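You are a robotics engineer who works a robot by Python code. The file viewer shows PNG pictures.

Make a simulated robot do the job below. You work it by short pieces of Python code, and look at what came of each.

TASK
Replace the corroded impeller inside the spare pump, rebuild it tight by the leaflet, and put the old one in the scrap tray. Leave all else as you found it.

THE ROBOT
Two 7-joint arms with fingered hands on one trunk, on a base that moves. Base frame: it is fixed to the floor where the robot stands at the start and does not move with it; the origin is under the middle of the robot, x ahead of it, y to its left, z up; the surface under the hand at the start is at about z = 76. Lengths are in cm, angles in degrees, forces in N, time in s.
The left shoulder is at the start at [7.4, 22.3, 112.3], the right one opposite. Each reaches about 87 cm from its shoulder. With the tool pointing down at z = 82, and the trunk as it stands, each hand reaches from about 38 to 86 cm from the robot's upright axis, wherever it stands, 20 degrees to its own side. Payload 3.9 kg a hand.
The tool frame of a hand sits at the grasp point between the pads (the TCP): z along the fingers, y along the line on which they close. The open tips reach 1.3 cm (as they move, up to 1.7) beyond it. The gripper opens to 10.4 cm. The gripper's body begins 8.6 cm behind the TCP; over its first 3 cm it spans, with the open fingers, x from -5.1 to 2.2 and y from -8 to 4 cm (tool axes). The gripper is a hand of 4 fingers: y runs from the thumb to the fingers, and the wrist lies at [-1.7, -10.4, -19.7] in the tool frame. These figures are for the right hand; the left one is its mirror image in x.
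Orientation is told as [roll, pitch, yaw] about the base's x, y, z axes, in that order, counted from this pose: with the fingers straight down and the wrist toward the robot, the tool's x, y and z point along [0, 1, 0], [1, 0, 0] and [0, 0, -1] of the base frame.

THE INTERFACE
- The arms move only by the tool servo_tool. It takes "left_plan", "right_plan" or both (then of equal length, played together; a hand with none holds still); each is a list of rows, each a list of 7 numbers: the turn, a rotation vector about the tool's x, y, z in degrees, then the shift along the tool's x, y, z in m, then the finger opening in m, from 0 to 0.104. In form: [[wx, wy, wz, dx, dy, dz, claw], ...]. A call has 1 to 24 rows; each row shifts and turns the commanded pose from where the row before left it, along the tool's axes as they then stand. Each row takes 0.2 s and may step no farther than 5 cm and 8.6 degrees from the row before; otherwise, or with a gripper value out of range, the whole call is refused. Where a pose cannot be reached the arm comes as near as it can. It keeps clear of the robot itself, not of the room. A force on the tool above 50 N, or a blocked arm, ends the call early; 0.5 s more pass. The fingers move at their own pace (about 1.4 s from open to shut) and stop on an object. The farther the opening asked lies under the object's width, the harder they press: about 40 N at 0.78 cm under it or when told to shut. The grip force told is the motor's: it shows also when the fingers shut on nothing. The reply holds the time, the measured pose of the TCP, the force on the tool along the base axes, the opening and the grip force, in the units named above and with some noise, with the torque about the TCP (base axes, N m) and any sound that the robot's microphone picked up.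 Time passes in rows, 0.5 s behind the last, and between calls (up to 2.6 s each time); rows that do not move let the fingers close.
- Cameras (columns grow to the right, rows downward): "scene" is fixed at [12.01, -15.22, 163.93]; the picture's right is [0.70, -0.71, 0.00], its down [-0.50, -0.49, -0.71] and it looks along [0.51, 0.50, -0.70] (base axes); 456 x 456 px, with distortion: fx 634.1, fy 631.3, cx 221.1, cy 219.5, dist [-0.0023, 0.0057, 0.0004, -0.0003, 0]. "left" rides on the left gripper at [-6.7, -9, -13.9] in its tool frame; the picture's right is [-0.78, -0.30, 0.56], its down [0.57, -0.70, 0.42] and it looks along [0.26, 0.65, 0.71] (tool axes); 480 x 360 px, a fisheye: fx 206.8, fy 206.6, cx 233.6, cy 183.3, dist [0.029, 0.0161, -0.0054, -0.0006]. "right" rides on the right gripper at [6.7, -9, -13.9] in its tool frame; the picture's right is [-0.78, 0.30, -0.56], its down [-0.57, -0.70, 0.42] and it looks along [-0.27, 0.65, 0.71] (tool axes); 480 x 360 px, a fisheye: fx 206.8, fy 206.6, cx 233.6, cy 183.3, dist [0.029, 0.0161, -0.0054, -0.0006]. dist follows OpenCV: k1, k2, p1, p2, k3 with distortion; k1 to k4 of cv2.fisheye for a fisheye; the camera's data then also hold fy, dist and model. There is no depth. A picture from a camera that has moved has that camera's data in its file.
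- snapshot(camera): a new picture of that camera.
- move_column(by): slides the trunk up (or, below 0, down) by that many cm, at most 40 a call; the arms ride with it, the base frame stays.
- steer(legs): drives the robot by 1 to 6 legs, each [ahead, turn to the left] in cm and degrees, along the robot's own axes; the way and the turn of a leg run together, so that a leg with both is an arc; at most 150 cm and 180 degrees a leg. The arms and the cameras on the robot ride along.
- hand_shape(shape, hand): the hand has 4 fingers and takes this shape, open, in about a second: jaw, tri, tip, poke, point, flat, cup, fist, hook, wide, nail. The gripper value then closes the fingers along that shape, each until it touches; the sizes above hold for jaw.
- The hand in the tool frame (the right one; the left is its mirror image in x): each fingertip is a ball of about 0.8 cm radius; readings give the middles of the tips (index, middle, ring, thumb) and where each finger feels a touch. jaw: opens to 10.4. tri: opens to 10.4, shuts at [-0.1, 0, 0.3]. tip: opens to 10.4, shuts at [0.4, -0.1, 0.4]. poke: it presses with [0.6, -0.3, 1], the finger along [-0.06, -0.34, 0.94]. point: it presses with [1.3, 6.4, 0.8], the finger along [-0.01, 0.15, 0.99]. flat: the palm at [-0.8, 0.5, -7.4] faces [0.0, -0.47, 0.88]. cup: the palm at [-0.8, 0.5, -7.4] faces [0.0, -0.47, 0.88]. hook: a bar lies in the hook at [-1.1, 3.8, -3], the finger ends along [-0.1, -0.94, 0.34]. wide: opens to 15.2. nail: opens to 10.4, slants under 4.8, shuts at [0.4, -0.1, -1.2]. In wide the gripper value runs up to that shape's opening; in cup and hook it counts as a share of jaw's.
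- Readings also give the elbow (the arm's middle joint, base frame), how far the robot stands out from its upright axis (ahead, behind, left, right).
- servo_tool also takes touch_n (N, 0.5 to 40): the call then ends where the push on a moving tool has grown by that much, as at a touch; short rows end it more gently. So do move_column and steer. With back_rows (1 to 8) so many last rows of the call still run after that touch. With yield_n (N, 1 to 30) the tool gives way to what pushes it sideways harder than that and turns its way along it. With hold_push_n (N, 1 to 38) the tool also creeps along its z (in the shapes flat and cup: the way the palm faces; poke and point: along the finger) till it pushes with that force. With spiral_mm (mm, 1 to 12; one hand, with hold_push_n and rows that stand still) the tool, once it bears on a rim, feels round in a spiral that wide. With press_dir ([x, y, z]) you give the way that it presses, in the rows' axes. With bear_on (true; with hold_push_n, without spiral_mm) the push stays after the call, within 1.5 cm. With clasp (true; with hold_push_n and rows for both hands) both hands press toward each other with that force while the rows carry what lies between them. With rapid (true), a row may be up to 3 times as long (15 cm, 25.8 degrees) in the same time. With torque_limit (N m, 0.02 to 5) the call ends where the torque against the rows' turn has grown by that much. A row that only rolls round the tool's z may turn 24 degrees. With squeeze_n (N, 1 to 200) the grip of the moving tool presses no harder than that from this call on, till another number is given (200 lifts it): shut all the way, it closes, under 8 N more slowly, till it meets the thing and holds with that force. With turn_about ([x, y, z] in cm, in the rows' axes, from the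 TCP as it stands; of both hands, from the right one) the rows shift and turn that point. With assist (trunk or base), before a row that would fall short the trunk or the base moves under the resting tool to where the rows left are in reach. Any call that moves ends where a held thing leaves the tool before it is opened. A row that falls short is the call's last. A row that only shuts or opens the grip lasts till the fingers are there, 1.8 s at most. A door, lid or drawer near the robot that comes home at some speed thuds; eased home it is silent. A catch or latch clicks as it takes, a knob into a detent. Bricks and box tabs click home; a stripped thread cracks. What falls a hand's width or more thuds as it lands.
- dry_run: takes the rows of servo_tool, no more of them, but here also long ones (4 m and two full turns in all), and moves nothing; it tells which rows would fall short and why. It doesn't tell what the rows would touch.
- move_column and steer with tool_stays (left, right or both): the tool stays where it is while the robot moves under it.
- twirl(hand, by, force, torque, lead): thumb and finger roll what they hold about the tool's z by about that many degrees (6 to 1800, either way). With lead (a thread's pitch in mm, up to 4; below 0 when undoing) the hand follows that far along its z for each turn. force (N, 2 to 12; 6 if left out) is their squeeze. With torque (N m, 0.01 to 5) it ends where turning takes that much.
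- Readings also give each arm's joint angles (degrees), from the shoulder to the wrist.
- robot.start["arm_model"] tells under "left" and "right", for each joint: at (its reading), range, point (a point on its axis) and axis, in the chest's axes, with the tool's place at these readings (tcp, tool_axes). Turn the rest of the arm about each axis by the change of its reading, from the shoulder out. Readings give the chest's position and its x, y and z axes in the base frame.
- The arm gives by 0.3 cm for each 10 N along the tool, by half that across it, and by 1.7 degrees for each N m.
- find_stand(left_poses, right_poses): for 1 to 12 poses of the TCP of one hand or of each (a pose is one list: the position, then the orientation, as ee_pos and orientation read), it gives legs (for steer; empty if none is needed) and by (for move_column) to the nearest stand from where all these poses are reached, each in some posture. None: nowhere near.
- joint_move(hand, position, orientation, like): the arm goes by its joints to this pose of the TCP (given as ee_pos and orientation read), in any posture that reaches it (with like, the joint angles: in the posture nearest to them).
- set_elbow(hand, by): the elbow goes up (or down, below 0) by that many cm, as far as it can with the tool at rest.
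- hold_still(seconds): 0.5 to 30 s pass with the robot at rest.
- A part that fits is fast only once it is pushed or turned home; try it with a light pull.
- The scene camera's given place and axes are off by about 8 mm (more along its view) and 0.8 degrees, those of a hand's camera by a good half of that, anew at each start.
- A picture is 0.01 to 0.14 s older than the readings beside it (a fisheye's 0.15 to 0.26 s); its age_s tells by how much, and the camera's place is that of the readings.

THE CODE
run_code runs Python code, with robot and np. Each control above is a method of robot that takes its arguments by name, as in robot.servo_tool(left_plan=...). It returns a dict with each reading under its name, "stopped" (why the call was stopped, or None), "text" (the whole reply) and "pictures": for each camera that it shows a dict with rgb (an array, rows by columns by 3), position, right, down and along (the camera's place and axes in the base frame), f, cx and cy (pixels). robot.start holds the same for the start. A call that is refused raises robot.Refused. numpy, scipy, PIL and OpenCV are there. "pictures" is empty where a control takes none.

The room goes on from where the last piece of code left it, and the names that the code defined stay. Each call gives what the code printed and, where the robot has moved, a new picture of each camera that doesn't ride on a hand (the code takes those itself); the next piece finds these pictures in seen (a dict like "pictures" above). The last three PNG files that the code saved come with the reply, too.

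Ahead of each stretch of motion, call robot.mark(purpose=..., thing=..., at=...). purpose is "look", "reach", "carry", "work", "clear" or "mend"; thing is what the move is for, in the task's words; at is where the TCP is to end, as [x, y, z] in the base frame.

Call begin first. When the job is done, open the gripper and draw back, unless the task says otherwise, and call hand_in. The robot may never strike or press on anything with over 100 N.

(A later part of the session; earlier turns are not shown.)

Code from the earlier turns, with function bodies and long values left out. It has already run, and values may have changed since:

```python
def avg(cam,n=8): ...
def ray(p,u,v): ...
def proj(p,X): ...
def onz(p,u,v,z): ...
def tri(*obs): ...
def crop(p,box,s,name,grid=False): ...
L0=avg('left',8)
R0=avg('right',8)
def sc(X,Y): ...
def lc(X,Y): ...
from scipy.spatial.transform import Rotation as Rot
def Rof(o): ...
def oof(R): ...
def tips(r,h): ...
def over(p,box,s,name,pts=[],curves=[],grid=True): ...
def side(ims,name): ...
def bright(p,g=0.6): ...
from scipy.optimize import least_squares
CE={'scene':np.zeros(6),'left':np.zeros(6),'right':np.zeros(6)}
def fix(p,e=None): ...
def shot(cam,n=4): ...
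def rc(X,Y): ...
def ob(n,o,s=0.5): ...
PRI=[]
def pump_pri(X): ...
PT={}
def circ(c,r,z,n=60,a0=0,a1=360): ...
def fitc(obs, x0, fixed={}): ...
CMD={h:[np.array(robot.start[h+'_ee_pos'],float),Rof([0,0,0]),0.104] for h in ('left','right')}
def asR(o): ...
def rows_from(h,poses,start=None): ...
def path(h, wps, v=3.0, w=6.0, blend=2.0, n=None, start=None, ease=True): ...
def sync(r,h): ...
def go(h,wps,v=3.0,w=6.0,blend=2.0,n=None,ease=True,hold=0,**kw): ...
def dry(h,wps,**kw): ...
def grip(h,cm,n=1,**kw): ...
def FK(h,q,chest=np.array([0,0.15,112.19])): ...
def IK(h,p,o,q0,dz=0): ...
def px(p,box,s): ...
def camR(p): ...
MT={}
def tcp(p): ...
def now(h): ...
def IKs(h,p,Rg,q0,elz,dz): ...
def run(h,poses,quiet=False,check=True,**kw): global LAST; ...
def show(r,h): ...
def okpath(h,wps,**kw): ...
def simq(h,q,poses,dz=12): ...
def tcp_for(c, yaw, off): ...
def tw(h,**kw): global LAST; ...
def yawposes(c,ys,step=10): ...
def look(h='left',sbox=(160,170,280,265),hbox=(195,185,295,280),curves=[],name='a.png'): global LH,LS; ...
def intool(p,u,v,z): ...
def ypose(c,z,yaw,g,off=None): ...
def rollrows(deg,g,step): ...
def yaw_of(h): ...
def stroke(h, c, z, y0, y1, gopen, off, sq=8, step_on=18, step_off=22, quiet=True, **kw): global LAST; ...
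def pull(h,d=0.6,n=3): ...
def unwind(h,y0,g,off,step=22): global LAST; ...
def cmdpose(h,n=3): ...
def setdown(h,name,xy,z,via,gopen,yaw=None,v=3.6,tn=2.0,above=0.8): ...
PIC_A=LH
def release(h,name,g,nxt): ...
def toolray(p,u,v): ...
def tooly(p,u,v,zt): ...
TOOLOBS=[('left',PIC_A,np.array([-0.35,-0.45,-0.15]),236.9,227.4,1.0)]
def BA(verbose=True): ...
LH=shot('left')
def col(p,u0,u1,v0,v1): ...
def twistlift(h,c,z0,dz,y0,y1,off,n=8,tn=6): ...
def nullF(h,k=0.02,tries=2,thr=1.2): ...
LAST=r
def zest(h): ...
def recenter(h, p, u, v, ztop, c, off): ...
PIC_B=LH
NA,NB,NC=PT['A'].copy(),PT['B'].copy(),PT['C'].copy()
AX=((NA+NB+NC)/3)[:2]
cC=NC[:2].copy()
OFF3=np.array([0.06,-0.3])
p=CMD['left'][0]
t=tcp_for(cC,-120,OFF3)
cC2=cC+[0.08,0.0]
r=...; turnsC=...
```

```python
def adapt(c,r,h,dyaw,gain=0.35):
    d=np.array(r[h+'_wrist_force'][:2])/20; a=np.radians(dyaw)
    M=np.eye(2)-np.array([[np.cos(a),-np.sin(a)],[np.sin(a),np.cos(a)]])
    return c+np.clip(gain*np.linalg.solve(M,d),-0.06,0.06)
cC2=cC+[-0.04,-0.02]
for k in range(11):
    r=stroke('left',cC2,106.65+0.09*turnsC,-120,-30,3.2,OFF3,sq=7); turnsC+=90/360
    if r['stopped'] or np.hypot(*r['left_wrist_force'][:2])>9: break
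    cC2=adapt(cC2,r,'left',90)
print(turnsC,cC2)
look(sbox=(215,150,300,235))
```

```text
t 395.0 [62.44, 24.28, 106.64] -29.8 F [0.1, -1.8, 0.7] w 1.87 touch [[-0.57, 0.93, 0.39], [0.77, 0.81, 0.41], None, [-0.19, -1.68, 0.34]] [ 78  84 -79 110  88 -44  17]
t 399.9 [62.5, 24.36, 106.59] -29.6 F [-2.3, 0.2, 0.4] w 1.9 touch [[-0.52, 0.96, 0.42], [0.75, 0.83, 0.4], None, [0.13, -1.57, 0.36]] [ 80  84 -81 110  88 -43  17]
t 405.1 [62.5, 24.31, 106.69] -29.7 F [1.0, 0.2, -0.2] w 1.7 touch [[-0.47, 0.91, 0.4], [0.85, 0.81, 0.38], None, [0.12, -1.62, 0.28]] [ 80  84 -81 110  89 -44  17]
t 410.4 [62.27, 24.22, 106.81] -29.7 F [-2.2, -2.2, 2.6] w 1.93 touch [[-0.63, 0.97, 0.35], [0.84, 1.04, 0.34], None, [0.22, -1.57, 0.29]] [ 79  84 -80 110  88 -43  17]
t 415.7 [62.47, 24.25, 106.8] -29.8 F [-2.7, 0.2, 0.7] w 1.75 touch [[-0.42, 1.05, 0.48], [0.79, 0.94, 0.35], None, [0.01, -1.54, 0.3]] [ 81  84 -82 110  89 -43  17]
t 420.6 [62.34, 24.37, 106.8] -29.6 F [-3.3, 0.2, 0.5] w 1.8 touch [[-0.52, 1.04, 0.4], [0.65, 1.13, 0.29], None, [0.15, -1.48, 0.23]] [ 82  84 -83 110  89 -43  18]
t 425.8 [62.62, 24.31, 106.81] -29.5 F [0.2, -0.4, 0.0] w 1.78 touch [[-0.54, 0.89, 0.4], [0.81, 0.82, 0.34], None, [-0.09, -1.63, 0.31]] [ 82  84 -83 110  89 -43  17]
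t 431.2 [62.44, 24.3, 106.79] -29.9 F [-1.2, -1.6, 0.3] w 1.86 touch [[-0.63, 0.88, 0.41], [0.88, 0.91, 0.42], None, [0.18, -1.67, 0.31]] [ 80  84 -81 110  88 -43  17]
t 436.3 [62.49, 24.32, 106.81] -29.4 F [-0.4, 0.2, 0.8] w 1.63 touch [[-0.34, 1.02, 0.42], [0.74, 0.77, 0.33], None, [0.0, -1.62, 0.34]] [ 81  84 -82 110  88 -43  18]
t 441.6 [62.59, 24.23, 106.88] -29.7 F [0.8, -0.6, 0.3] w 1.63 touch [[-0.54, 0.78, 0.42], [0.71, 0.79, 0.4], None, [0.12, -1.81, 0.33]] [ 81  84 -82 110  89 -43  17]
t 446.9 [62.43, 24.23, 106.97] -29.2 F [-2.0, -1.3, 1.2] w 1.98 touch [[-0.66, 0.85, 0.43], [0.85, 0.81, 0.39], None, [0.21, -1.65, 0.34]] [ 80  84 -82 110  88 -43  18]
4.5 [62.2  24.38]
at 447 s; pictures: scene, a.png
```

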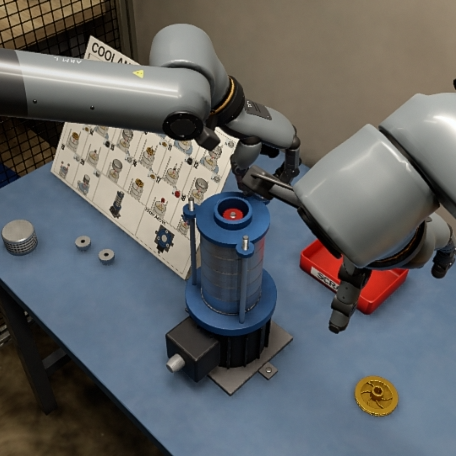

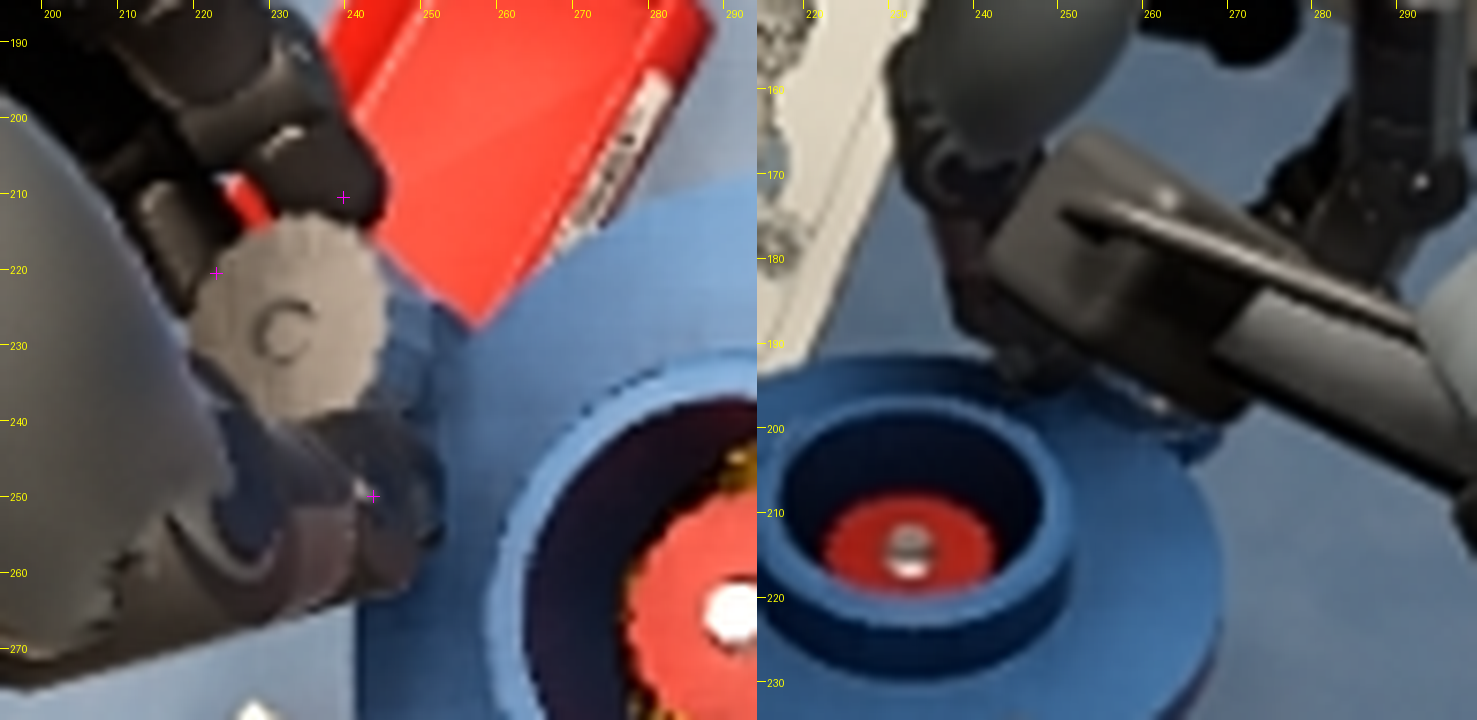

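```python
r=stroke('left',cC2,107.05,-120,-30,3.2,OFF3,sq=7); turnsC+=0.25
r=go('left',[(CMD['left'][0]+[0,0,2.3],)],v=0.25,ease=False,touch_n=5,squeeze_n=9)
look(sbox=(215,150,300,235))
```

```text
t 452.4 [62.56, 24.26, 107.04] -29.3 F [2.5, 1.6, 0.9] w 1.87 touch [[-0.37, 0.88, 0.46], [0.82, 0.67, 0.43], None, [-0.01, -1.7, 0.29]] [ 82  84 -83 110  89 -43  18]
left t 454.8 stop: None pos [62.56, 24.26, 109.12] ori [-0.3, 0.0, -29.5] F [0.2, -0.2, -0.8] T [0.01, 0.01, 0.01] w 1.81 gf 6.4 | cmd [ 62.43  24.18 109.35] | settled [ 62.57  24.29 109.15] | q [ 83  85 -81 110  91 -46  16]
   > left_touch: [[-0.48, 0.86, 0.4], [0.75, 0.69, 0.38], -, [-0.03, -1.82, 0.3]]
at 455 s; pictures: scene, a.png
```

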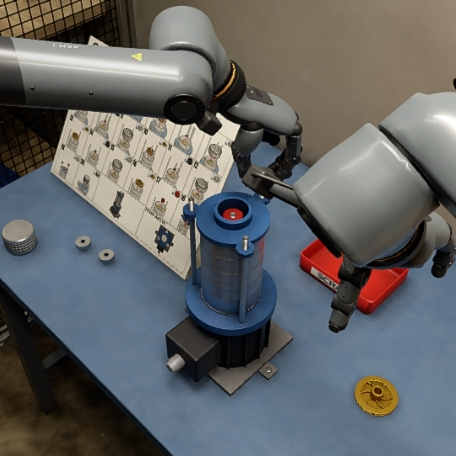

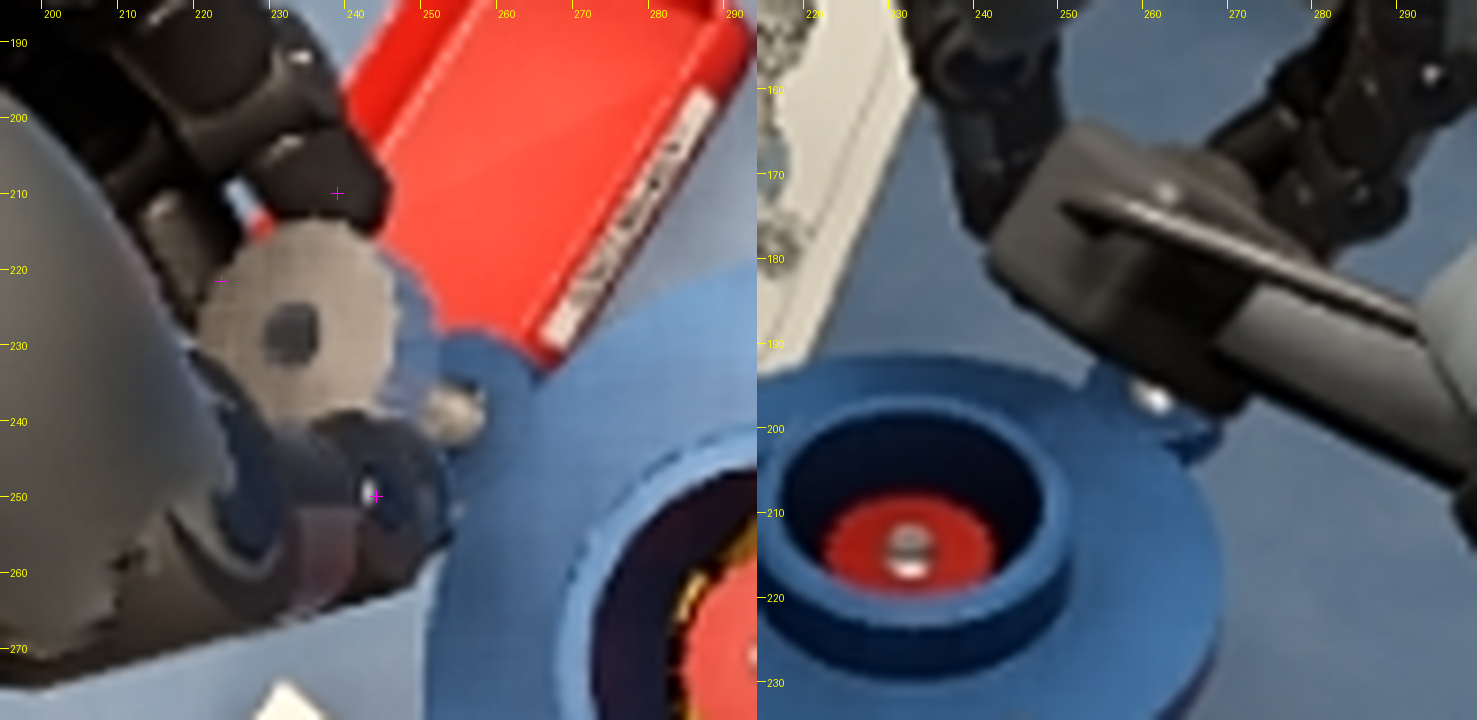

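```python
PIC_C=LH
p=CMD['left'][0]
r=setdown('left','thumb nut C',[53,48],77.4,[(p+[0,0,2.8],),([52,37,112],),([52,46,92],-20)],3.6)
qr=r['right_joint angles']; print(qr,r['right_ee_pos'],r['chest position'])
sync(r,'right'); CMD['right'][1]=Rof([0,0,0])
for yaw in (-30,0,30):
    ps=path('right',[([*AX,113],yaw),([*AX,99],yaw),([*AX,113],yaw),([50,5,110],yaw),([48,-10,78],yaw),([62,-12,78],yaw),([64.7,1.2,78],yaw)],v=5,w=10)
    qq=simq('right',qr,ps); print(yaw,'min',np.round(qq.min(0)),'max',np.round(qq.max(0)))
    print(okpath('right',[([*AX,113],yaw),([*AX,99],yaw),([*AX,113],yaw),([50,5,110],yaw),([48,-10,78],yaw),([64.7,1.2,78],yaw)],v=8,w=16,ease=False))
```

```text
left t 458.7 stop: None pos [52.83, 47.83, 77.86] ori [0.2, 0.3, -19.4] F [-0.1, -0.3, 0.3] T [0.03, -0.02, 0.0] w 1.69 gf 6.6 | cmd [53.  48.  78.2] | settled [52.83 47.6  77.93] | q [ 48  84 -89  87 118 -11 -29]
   > left_touch: [[-0.47, 0.8, 0.42], [0.84, 0.69, 0.4], -, [-0.06, -1.78, 0.25]]
left t 460.1 stop: stopped in row 5 (left hand): the force on the tool changed by as much as was asked; the commanded pose now lies on the row's line, as far along as the tool got pos [52.86, 47.95, 77.17] ori [0.3, 0.3, -19.4] F [-0.1, 0.5, 0.9] T [-0.03, -0.01, -0.01] w 1.69 gf 6.3 | cmd [52.86 47.95 77.17] | settled [52.85 47.96 77.13] | q [ 46  82 -86  85 119 -11 -31]
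   > left_touch: [[-0.51, 0.79, 0.43], [0.76, 0.71, 0.4], -, [-0.03, -1.78, 0.35]]
   > stopped in row 5 (left hand): the force on the tool changed by as much as was asked; the commanded pose now lies on the row's line, as far along as the tool got
[91.0, 52.0, -59.9, 106.7, -110.7, 91.9, -108.1] [50.49, 0.24, 116.76] [0.09, 0.1, 123.76]
-30 min [  66.  -20.  -93.   18. -146.   65. -104.] max [ 111.   47.  -62.  106. -113.  106.  -62.]
False
0 min [  60.   -1.  -89.   49. -153.   44. -112.] max [ 103.   53.  -61.  114. -112.   92.  -88.]
True
30 min [  51.    7.  -87.   51. -141.   23. -167.] max [  96.   60.  -61.  113. -105.   90. -110.]
True
at 460 s; pictures: scene
```

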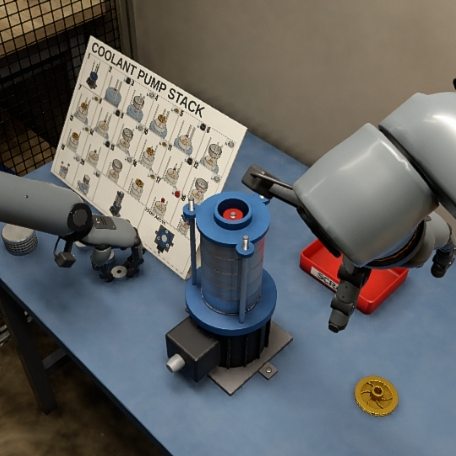

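```python
def go2(lw,rw,v=3.6,w=7.0,blend=3,**kw):
    global LAST
    n=max(len(path('left',lw,v,w,blend)),len(path('right',rw,v,w,blend)))
    pl=path('left',lw,v,w,blend,n=n); pr=path('right',rw,v,w,blend,n=n)
    a=dict(left_plan=rows_from('left',pl),right_plan=rows_from('right',pr))
    d=robot.dry_run(**a)
    if 'every row is in reach' not in d['text']: raise RuntimeError(d['text'])
    r=robot.servo_tool(**a,**kw); LAST=r
    CMD['left']=list(pl[-1]); CMD['right']=list(pr[-1])
    if 'out of reach' in r['text'] and not r['stopped']: r['stopped']='out of reach'
    if r['stopped']: sync(r,'left'); sync(r,'right')
    show(r,'left'); show(r,'right'); return r
release('left','thumb nut C',3.6,None)
OFFR=np.array([-0.06,-0.3])
t=tcp_for(AX,30,OFFR)
robot.mark(purpose='reach',thing='pump cover',at=[*map(float,t),106.5])
r=robot.hand_shape(shape='tri',hand='right'); CMD['right'][2]=0.104
p=CMD['left'][0]
r=go2([(p+[0,0,6],),([47,46,107],-20,3.8)],[([*(t+[-0.5,-2]),113],30,6.4),([*t,109.2],30,6.4)])
print(r['right_fingertips'],r['left_elbow'],r['right_elbow'])
RC1=shot('right',6); LC1=shot('left'); SC1=shot('scene')
rods=[[*n[:2],106.95] for n in (NA,NB,NC)]
cur=[circ(AX,2.55,106.35),circ(AX,5.0,105.1)]
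over(fix(RC1),(60,130,330,360),5,'a.png',pts=[*rods,*tips(r,'right'),*[PT[n] for n in ('sh','pNR','pNL','bNR','bNL','tL','tR','fA','fB','lBR')]],curves=cur)
over(fix(LC1),(240,30,420,230),5,'b.png',pts=[*rods,*tips(r,'right')],curves=cur)
```

```text
left t 465.0 stop: None pos [47.03, 46.28, 107.29] ori [-0.3, 0.0, -19.8] F [0.2, 0.9, 0.2] T [0.01, -0.01, -0.01] w 3.74 gf 0.1 | cmd [ 47.  46. 107.] | settled [ 47.02  46.28 107.25] | q [ 71 124 -81 120 117 -39 -15]
right t 465.0 stop: None pos [56.65, 24.81, 109.27] ori [-0.1, 0.1, 29.9] F [-0.3, -0.7, 0.2] T [-0.02, -0.01, 0.0] w 6.21 gf 0.2 | cmd [ 56.75  24.86 109.2 ] | settled [ 56.75  24.9  109.35] | q [  95    9  -66   57 -114   67 -140]
[[0.97, 3.91, 0.48], [-1.09, 3.94, 0.4], [-3.02, -0.7, -5.41], [-0.02, -3.96, 0.28]] [3.57, 48.43, 135.87] [37.31, -14.0, 127.65]
at 465 s; pictures: scene, a.png, b.png
```

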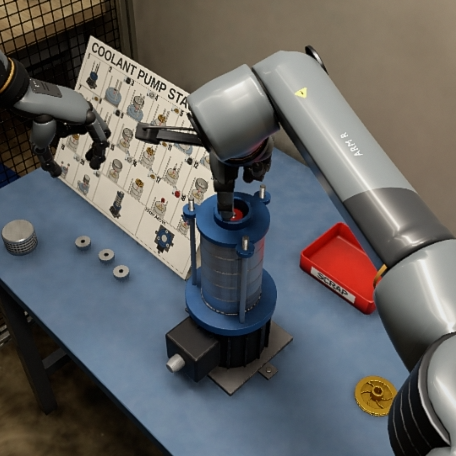

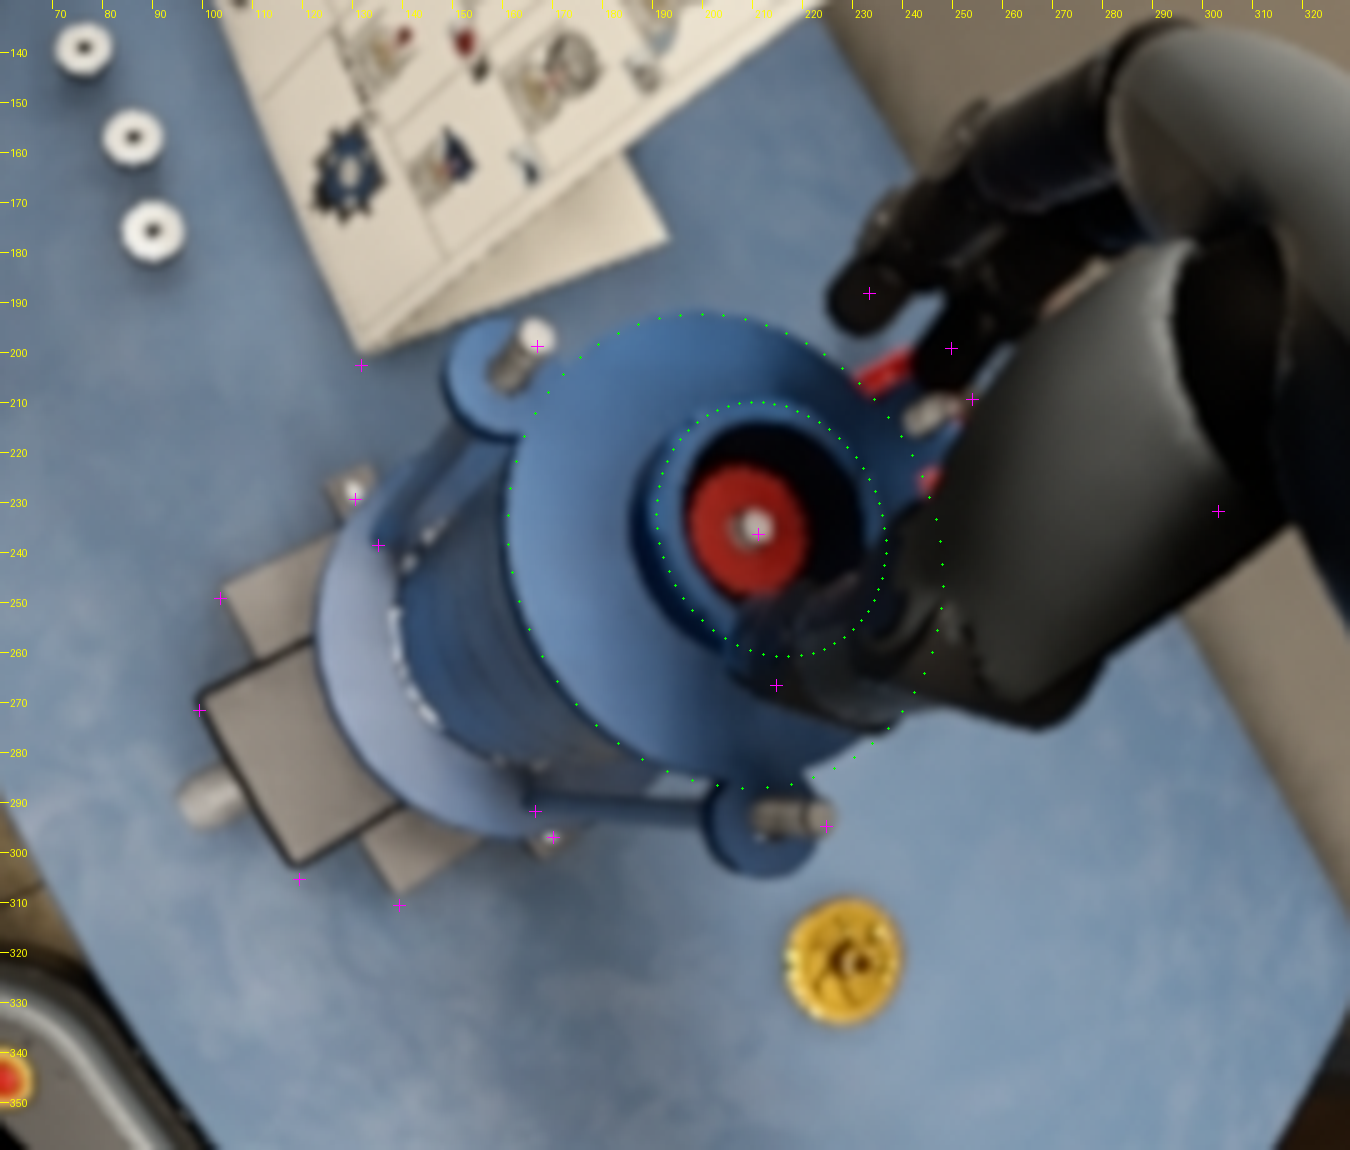

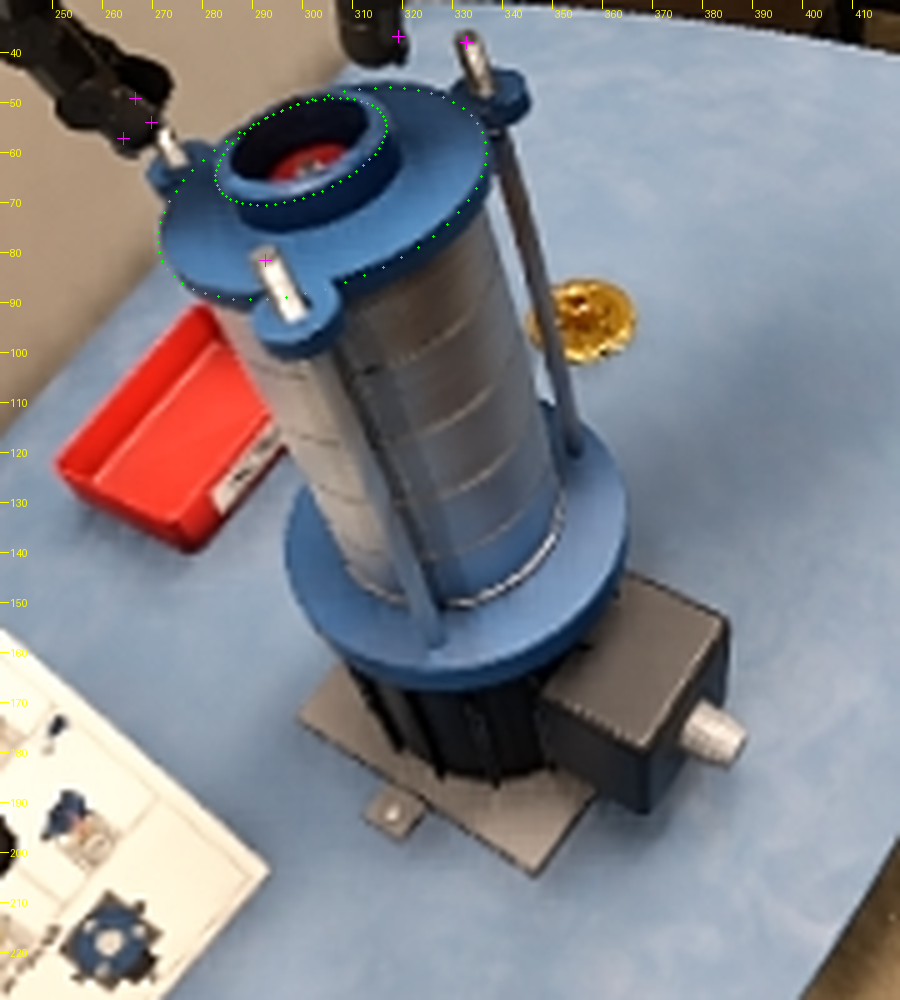

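```python
f=px(RC1,(60,130),5)
for n,o in [('rA',f(536,337)),('rB',f(818,818)),('sh',f(756,526)),('tL',f(354,490)),('pNL',f(220,590)),('pNR',f(400,897)),('bNL',f(200,697)),('bNR',f(297,865)),('tR',f(552,838)),('lBR',f(363,355)),('hub',f(857,962)),('fA',f(383,535)),('fB',f(535,803))]: ob(n,o,0.6)
f=px(LC1,(240,30),5)
for n,o in [('rA',f(263,255)),('rB',f(467,36)),('tL',f(392,815)),('pNL',f(537,877)),('lBR',f(269,872)),('bNL',f(645,748)),('bNR',f(728,620)),('hub',f(578,298))]: ob(n,o,0.6)
TOOLOBS.append(('right',RC1,np.array([0.97,3.91,0.45]),231.3,190.1,1.5))
PRI.append(lambda X:list((X['rB'][:2]-X['B'][:2])/0.03)+[(X['rB'][2]-X['rA'][2])/0.03])
BA()
NA,NB,NC=PT['A'].copy(),PT['B'].copy(),PT['C'].copy(); AX=((NA+NB+NC)/3)[:2]; print(AX)
recenter('right',RC1,*px(RC1,(60,130),5)(756,526)[1:],PT['sh'][2],AX,OFFR)
```

```text
outlier tNR right [-1.61  0.4 ]
  outlier tNR left [-1.38 -0.66]
  outlier bNR left [-0.17 -1.35]
  outlier tR right [-0.18 -1.44]
  tool [ 0.94 -0.18]
  tool [0.44 1.24]
  tool [ 1.82 -3.15]
rms 0.6563379394047756
scene [ 0.47 -0.52 -0.86 -0.86  0.64  0.09] [0.26 0.26 0.27 0.18 0.17 0.14]
left [-0.21 -0.37 -0.31 -0.38  0.21 -0.15] [0.06 0.06 0.11 0.12 0.11 0.11]
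right [ 0.27 -0.   -0.2   0.02  0.05 -0.14] [0.09 0.09 0.13 0.15 0.14 0.14]
A [ 53.73  29.71 106.61] [0.07 0.06 0.11]
B [ 53.56  19.73 106.61] [0.07 0.06 0.11]
C [ 62.29  24.58 106.61] [0.08 0.07 0.11]
S [ 56.52  24.67 108.98] [0.08 0.07 0.13]
bNL [46.09 27.95 85.05] [0.08 0.08 0.17]
bNR [46.05 21.5  85.04] [0.08 0.07 0.17]
es [14.39 11.56 24.51] [0.44 0.25 1.42]
fA [53.74 29.71 89.01] [0.07 0.07 0.17]
fB [53.58 19.7  89.01] [0.08 0.07 0.17]
hub [64.68  1.26 77.93] [0.14 0.12 0.25]
lBR [60.05 39.02 76.2 ] [0.13 0.1  0.25]
lTR [ 75.01  38.8  102.33] [0.36 0.26 0.34]
pFR [63.86 17.17 76.61] [0.13 0.1  0.23]
pNL [49.21 32.05 76.61] [0.1  0.09 0.22]
pNR [49.05 17.33 76.61] [0.09 0.08 0.22]
rA [ 53.74  29.72 106.98] [0.07 0.06 0.12]
rB [ 53.55  19.73 106.98] [0.07 0.06 0.12]
sh [ 56.53  24.68 105.59] [0.07 0.06 0.13]
tL [56.6  33.34 76.77] [0.13 0.11 0.26]
tNR [ 36.44 -35.05  75.84] [0.26 0.4  0.15]
tR [56.35 15.94 76.78] [0.11 0.09 0.25]
trNL [77.12 26.59 79.77] [2.19 1.37 2.96]
trNR [77.15 11.38 79.16] [1.06 0.4  1.44]
wl [ 15.03 -11.96  25.57] [0.64 0.64 2.  ]
[[ 0.06  0.06 -0.05  0.02  0.12  0.05]
 [-0.03  0.01  0.05  0.06  0.04  0.08]
 [ 0.01  0.    0.07 -0.   -0.11  0.06]
 [-0.16 -0.03 -0.14 -0.05  0.01 -0.13]
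 [-0.02 -0.01 -0.05 -0.06  0.06  0.02]
 [-0.06 -0.02  0.03  0.02 -0.02  0.02]
 [-0.05 -0.1   0.02  0.05 -0.03  0.  ]
 [-0.   -0.07  0.01  0.04 -0.01 -0.07]
 [ 0.    0.08 -0.07 -0.12 -0.07 -0.11]
 [ 0.03  0.03  0.09 -0.03 -0.05  0.02]]
[56.53 24.68]
in tool [-0.04 -0.15  3.72] tcp by sight [56.63 24.79] cmd [ 56.75  24.86 109.2 ] read [56.65, 24.81, 109.27]
at 465 s; pictures: none, as the robot has not moved
```

```python
CMD['right'][0][2]=109.3
t=tcp_for(AX,30,OFFR)
r=go('right',[([*t,108.0],),([*t,106.5],)],v=0.7,blend=0.3,touch_n=2.5)
r=grip('right',0,n=3,squeeze_n=15); print(r['right_fingertips'])
COV=dict(grip_pos=np.array(r['right_ee_pos']),grip_cam=now('right')[0],pic=shot('right',6),L=shot('left'),S=shot('scene'))
robot.mark(purpose='work',thing='pump cover',at=[*map(float,t),110.3])
r=go('right',[(CMD['right'][0]+[0,0,3.8],)],v=0.35,ease=False,touch_n=12,hold=2); print(r['right_fingertips'])
RC2=shot('right',6); LC2=shot('left'); SC2=shot('scene')
side([over(fix(COV['pic']),(140,170,290,320),5,None),over(fix(RC2),(140,170,290,320),5,None)],'a.png')
side([over(fix(LC2),(250,5,360,125),7,None),over(fix(SC2),(175,160,285,275),7,None)],'b.png')
```

```text
right t 466.7 stop: None pos [56.9, 25.0, 106.55] ori [-0.1, 0.1, 29.9] F [-0.6, -0.4, 1.0] T [0.0, -0.05, 0.0] w 6.17 gf 0.2 | cmd [ 56.76  24.88 106.5 ] | settled [ 56.88  25.21 106.61] | q [  93    8  -68   56 -115   64 -140]
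   > right_touch: [-, [-1.09, 3.92, 1.24], -, -]
right t 467.8 stop: None pos [56.91, 24.9, 106.45] ori [0.0, 0.0, 29.9] F [-0.2, -0.6, 1.0] T [0.06, -0.02, -0.03] w 4.68 gf 0.2 | cmd [ 56.76  24.88 106.5 ] | settled [ 56.88  25.04 106.57] | q [  92    8  -67   56 -117   65 -140]
   > right_mean force: [-0.49, -0.15, 0.24]
   > right_touch: [[1.41, 2.95, 1.27], [-0.88, 1.87, 0.39], -, [-0.1, -3.14, 0.23]]
[[0.89, 2.72, 0.37], [-1.14, 2.61, 0.46], [-3.02, -0.7, -5.41], [-0.02, -3.82, 0.18]]
right t 470.9 stop: None pos [56.91, 24.91, 110.35] ori [-0.1, 0.1, 29.9] F [0.4, -0.1, -0.2] T [0.01, 0.06, 0.01] w 0.0 gf 14.9 | cmd [ 56.76  24.88 110.3 ] | settled [ 56.78  25.04 110.51] | q [  95    9  -65   56 -114   68 -142]
   > right_mean force: [-0.08, 0.25, 0.28]
[[0.69, 0.39, 0.4], [-1.12, 0.09, 0.36], [-3.04, -0.6, -5.82], [0.01, -0.48, 0.21]]
at 471 s; pictures: scene, a.png, b.png
```

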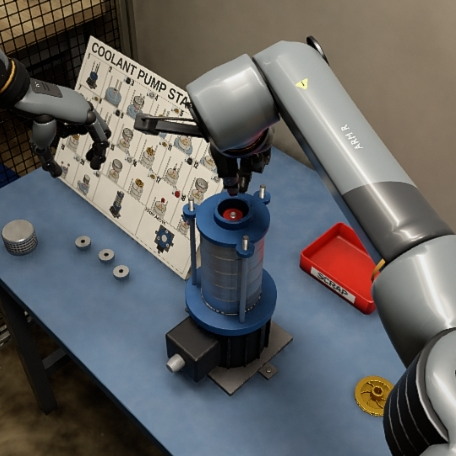

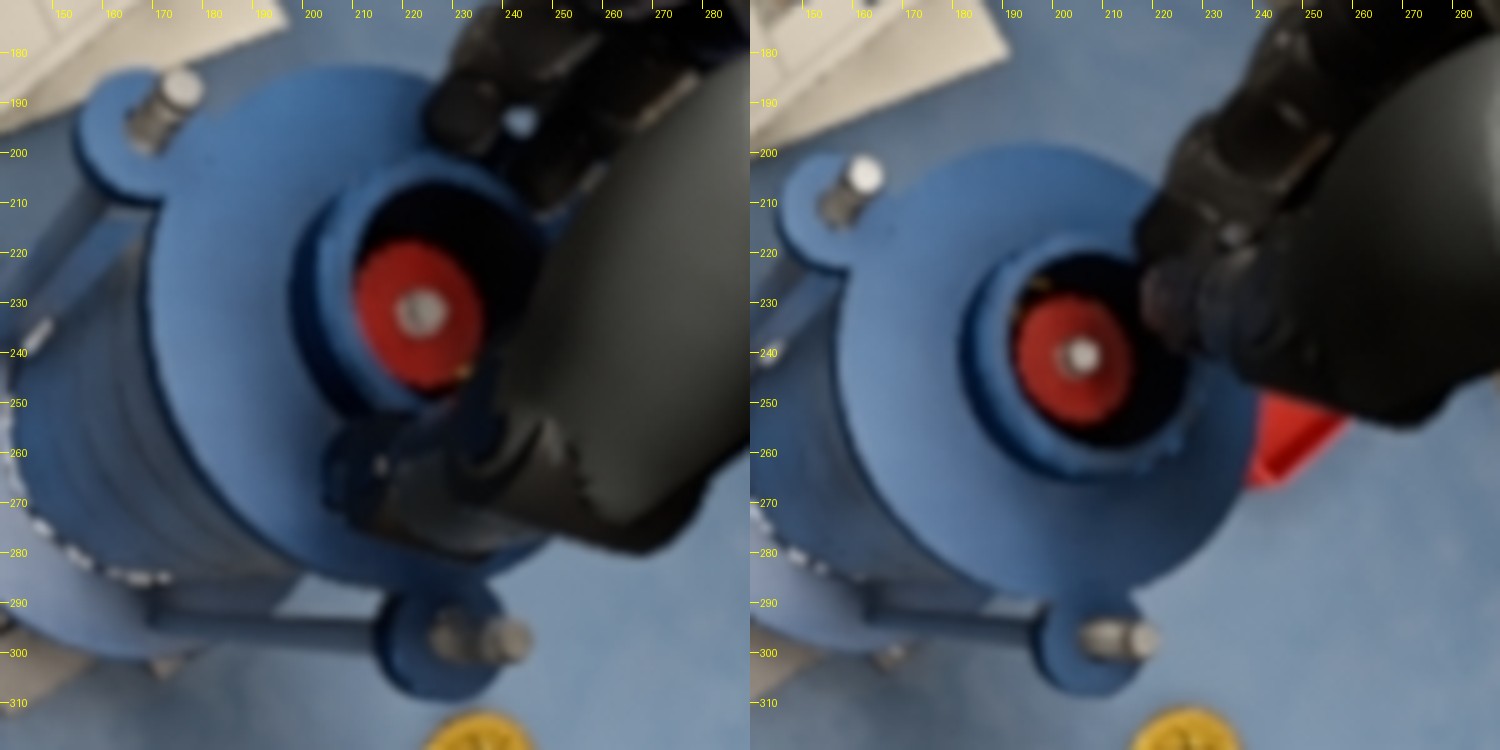

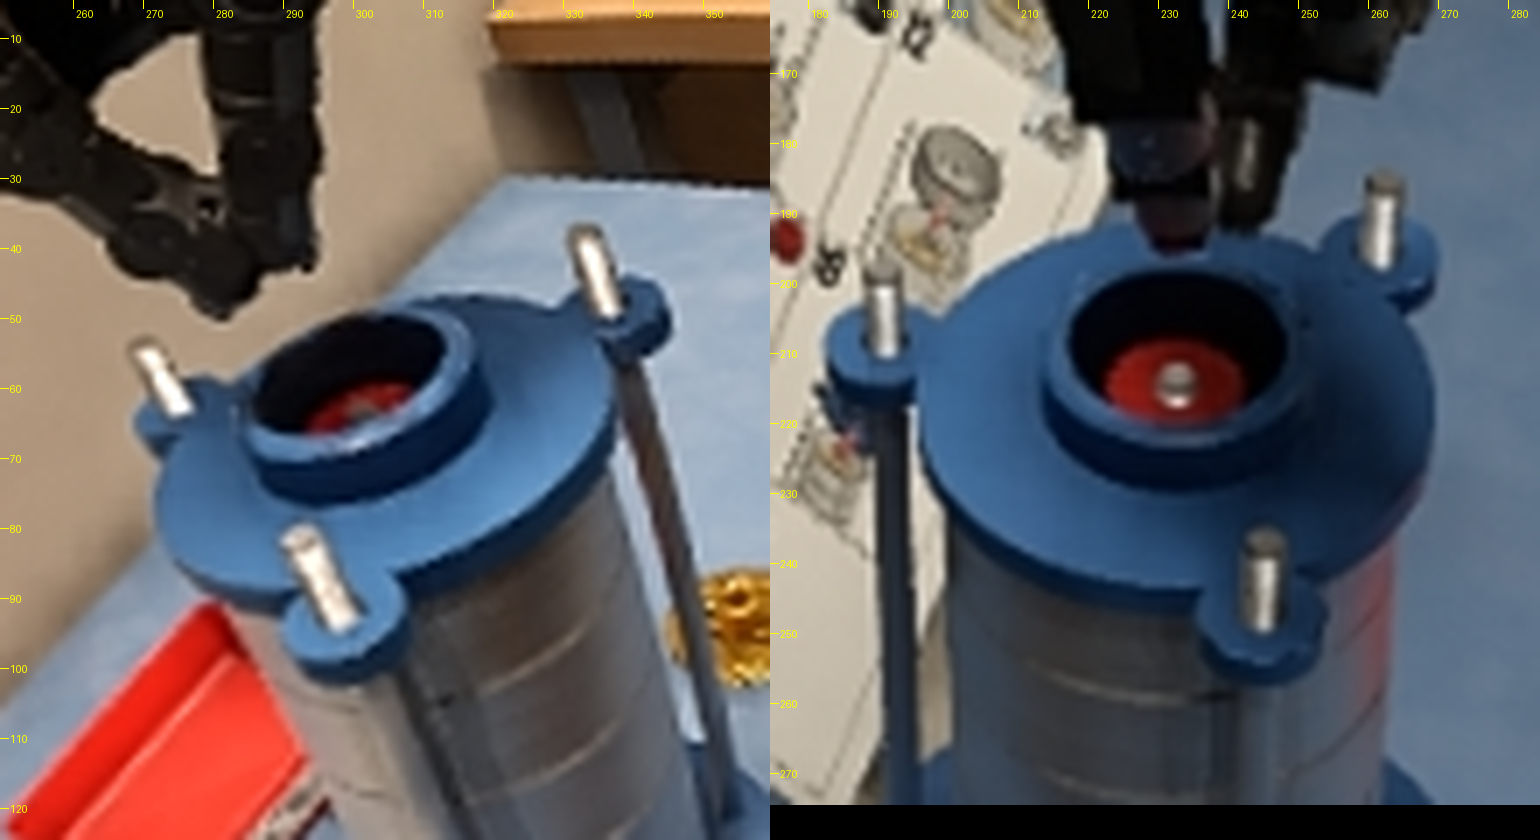

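```python
def shut(h,sq,tries=4):
    r=grip(h,0,n=2,squeeze_n=sq,quiet=True)
    for i in range(tries):
        if r[h+'_gripper_force']>0.75*sq: break
        r=grip(h,0,n=2,quiet=True)
    show(r,h); print('   tips',r[h+'_fingertips']); return r
robot.mark(purpose='mend',thing='pump cover',at=[*map(float,t),106.6])
t2=t+(CMD['right'][1]@np.array([0,-0.25,0]))[:2]
r=go('right',[([*t2,109.6],30,6.2)],n=1,ease=False,quiet=True)
r=grip('right',6.2,quiet=True)
r=go('right',[([*t2,106.58],)],v=0.8,touch_n=2.5)
r=shut('right',15)
RC3=shot('right',6)
over(fix(RC3),(140,170,290,320),5,'a.png')
```

```text
right t 473.7 stop: None pos [56.88, 24.98, 106.69] ori [0.0, 0.1, 29.9] F [-0.6, -0.2, -0.5] T [0.0, -0.02, -0.01] w 6.01 gf 0.1 | cmd [ 56.54  24.75 106.58] | settled [ 56.84  25.02 106.82] | q [  93    8  -67   57 -116   65 -140]
right t 475.4 stop: None pos [56.79, 24.93, 106.71] ori [0.0, 0.0, 29.9] F [-1.5, 0.8, 0.0] T [-0.03, 0.02, 0.02] w 3.94 gf 14.6 | cmd [ 56.54  24.75 106.58] | settled [ 56.65  25.09 106.84] | q [  93    8  -67   57 -116   65 -140]
   > right_mean force: [-0.34, -0.09, 0.12]
   > right_touch: [[0.82, 2.01, 0.37], [-0.94, 2.05, 0.38], -, [-0.05, -2.93, 0.26]]
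   tips [[0.76, 2.43, 0.41], [-1.15, 2.36, 0.48], [-3.03, -0.67, -5.7], [0.01, -3.26, 0.31]]
at 475 s; pictures: scene, a.png
```

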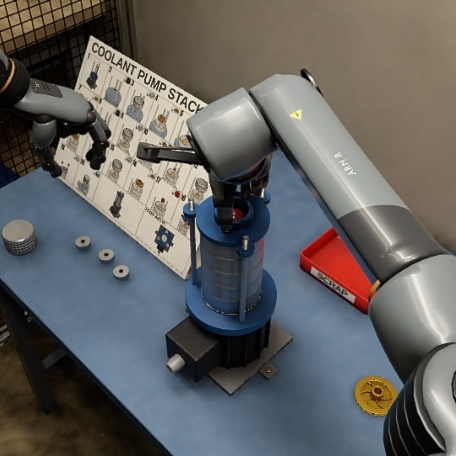

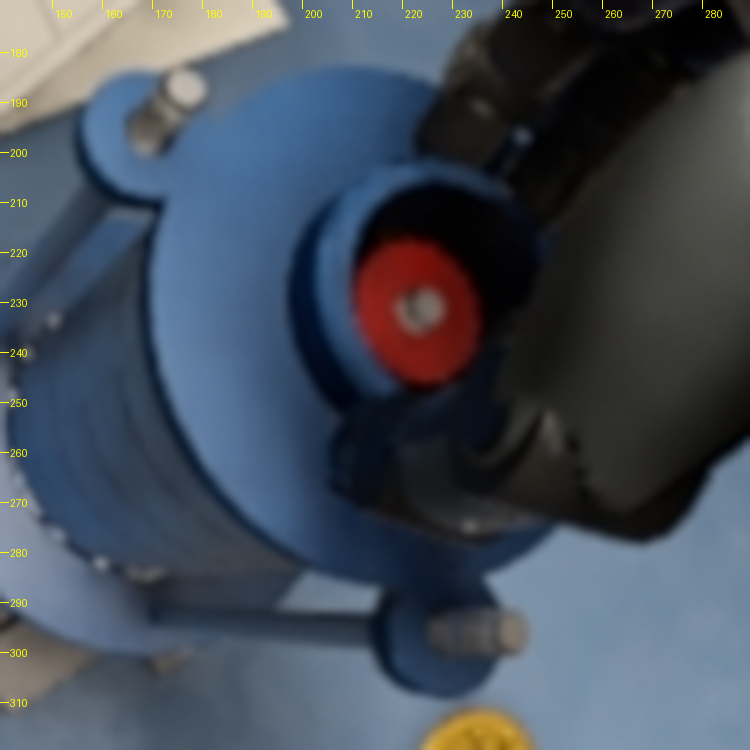

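```python
COV=dict(grip_pos=np.array(r['right_ee_pos']),grip_cam=now('right')[0],pic=RC3,touch=r['right_touch'])
robot.mark(purpose='work',thing='pump cover',at=[*map(float,t2),110.3])
r=go('right',[(CMD['right'][0]+[0,0,3.8],)],v=0.3,ease=False,touch_n=12,hold=2); print(r['right_fingertips'])
RC2=shot('right',6); LC2=shot('left'); SC2=shot('scene')
side([over(fix(COV['pic']),(140,170,290,320),5,None),over(fix(RC2),(140,170,290,320),5,None)],'a.png')
side([over(fix(LC2),(250,5,360,125),7,None),over(fix(SC2),(175,160,285,275),7,None)],'b.png')
```

```text
right t 478.4 stop: stopped in row 13 (right hand): the held thing left the tool; the commanded pose is now the measured one pos [56.79, 24.95, 110.06] ori [-0.1, 0.1, 29.9] F [0.4, 0.8, 0.2] T [0.01, -0.04, -0.01] w 1.09 gf 0.1 | cmd [ 56.79  24.95 110.06] | settled [ 56.69  25.01 110.19] | q [  95    9  -65   56 -114   68 -141]
   > stopped in row 13 (right hand): the held thing left the tool; the commanded pose is now the measured one
[[0.84, 1.32, 0.41], [-1.07, 1.19, 0.38], [-2.94, -0.66, -5.46], [0.06, -1.57, 0.31]]
at 479 s; pictures: scene, a.png, b.png
```

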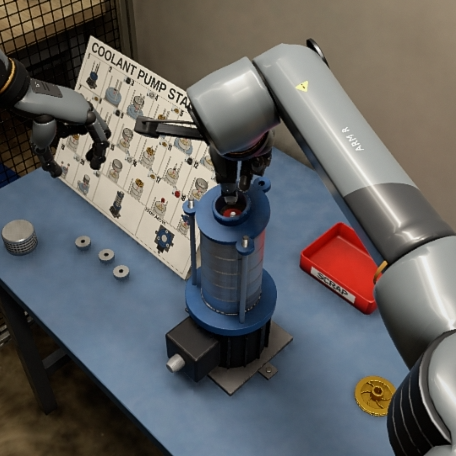

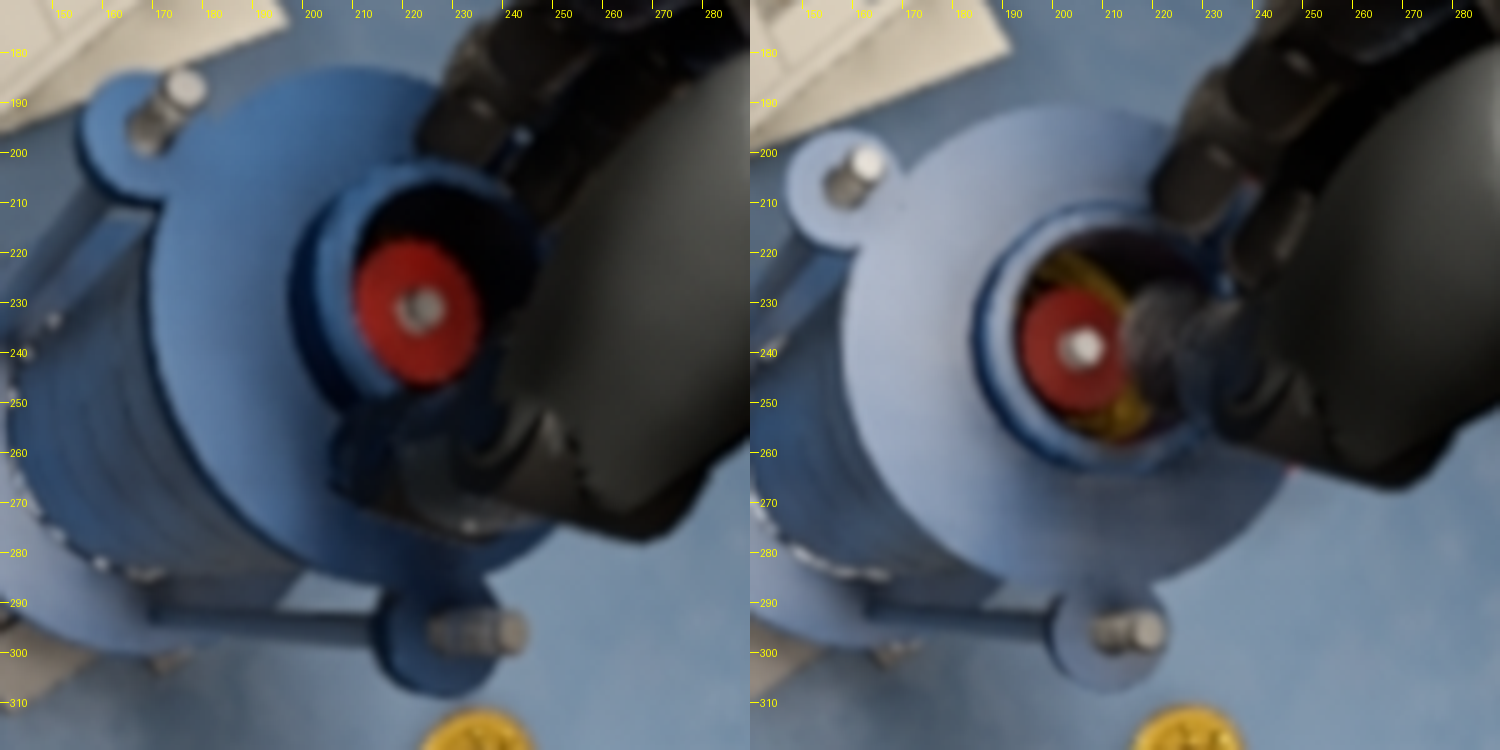

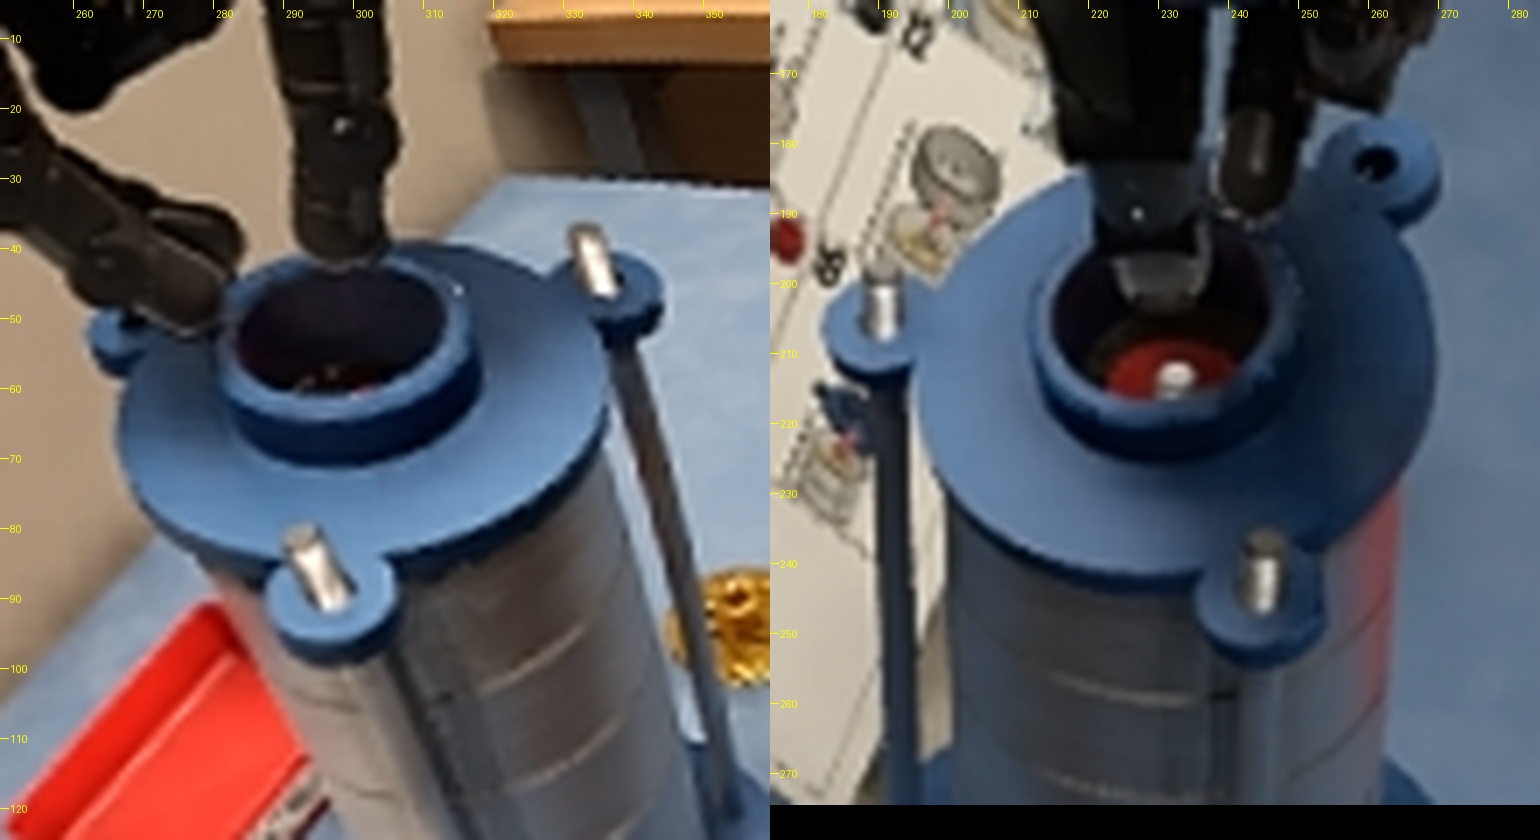

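```python
def fit3(obs,c0,r,n0=(0,0),fixr=True):
    F=[(ray(fix(p),u,v)) for p,u,v in obs]
    def un(x):
        n=np.array([x[3],x[4],1.]); return x[:3],n/np.linalg.norm(n),(r if fixr else x[5])
    def res(x):
        c,n,rr=un(x); return [np.linalg.norm(o+d*((c-o)@n)/(d@n)-c)-rr for o,d in F]
    s=least_squares(res,[*c0,*n0]+([] if fixr else [r])); return (*un(s.x),np.round(s.fun,2))
def circ3(c,n,r,k=60):
    a=np.cross(n,[0,1,0]); a/=np.linalg.norm(a); b=np.cross(n,a); t=np.linspace(0,2*np.pi,k)
    return np.array(c)+r*(np.outer(np.cos(t),a)+np.outer(np.sin(t),b))
fs=px(SC2,(175,160),7); fl=px(LC2,(250,5),7); fr=px(RC2,(140,170),5)
obs=[fs(143,395),fs(666,350),fs(405,573),fs(230,520),fs(230,215),fs(600,480),fl(118,425),fl(430,240),fl(608,385),fl(440,543),fl(200,533),fr(92,340),fr(280,104),fr(340,588),fr(150,500),fr(175,155)]
cc,nn,rr,e=fit3(obs,[*AX,106.2],5.0,(-.23,0)); print(cc,nn,np.degrees(np.arccos(nn[2])),e)
cv=[circ3(cc,nn,5.0),circ3(cc-0.6*nn,nn,5.0)]
side([over(fix(LC2),(250,20,360,125),7,None,curves=cv),over(fix(SC2),(175,170,285,275),7,None,curves=cv)],'b.png')
print(r['left_joint angles'])
Rc=Rot.from_rotvec(np.cross([0,0,1],nn)/np.linalg.norm(np.cross([0,0,1],nn))*np.arccos(nn[2])).as_matrix()
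RgC=Rc@Rof([0,0,-85]); print(oof(RgC))
ps=path('left',[([52,36,113],-55),(cc+[0,0,6],RgC),(cc,RgC),(cc+[0,0,6],-85),([50,45,110],-45),([45,67,90],0),([45,67,80],0)],v=4,w=8)
print(np.round(simq('left',r['left_joint angles'],ps)[::2]))
```

```text
[ 56.34  24.69 106.36] [-0.21  0.    0.98] 12.215913119566205 [-0.09  0.06  0.07 -0.23 -0.07 -0.02 -0.09  0.01 -0.02  0.07 -0.11  0.13
  0.12 -0.06  0.09  0.12]
[70.4, 124.0, -81.3, 120.4, 116.8, -38.7, -15.3]
[ 12.15  -1.23 -85.13]
[[ 71. 122. -81. 120. 118. -40. -18.]
 [ 76. 115. -78. 115. 126. -50. -31.]
 [ 80. 106. -75. 109. 131. -59. -41.]
 [ 81.  99. -73. 109. 131. -59. -51.]
 [ 81.  91. -72. 107. 130. -59. -61.]
 [ 78.  88. -74. 106. 130. -57. -63.]
 [ 83.  87. -73.  98. 134. -69. -56.]
 [ 80. 100. -75. 103. 134. -63. -52.]
 [ 77. 110. -78. 104. 134. -58. -48.]
 [ 73. 114. -82. 103. 134. -51. -47.]
 [ 68. 114. -87.  99. 135. -41. -47.]
 [ 64. 111. -93.  91. 140. -33. -48.]
 [ 58. 104. -96.  79. 151. -27. -51.]
 [ 48.  94. -93.  66. 165. -25. -63.]
 [ 41.  87. -88.  58. 169. -26. -69.]]
at 479 s; pictures: b.png
```

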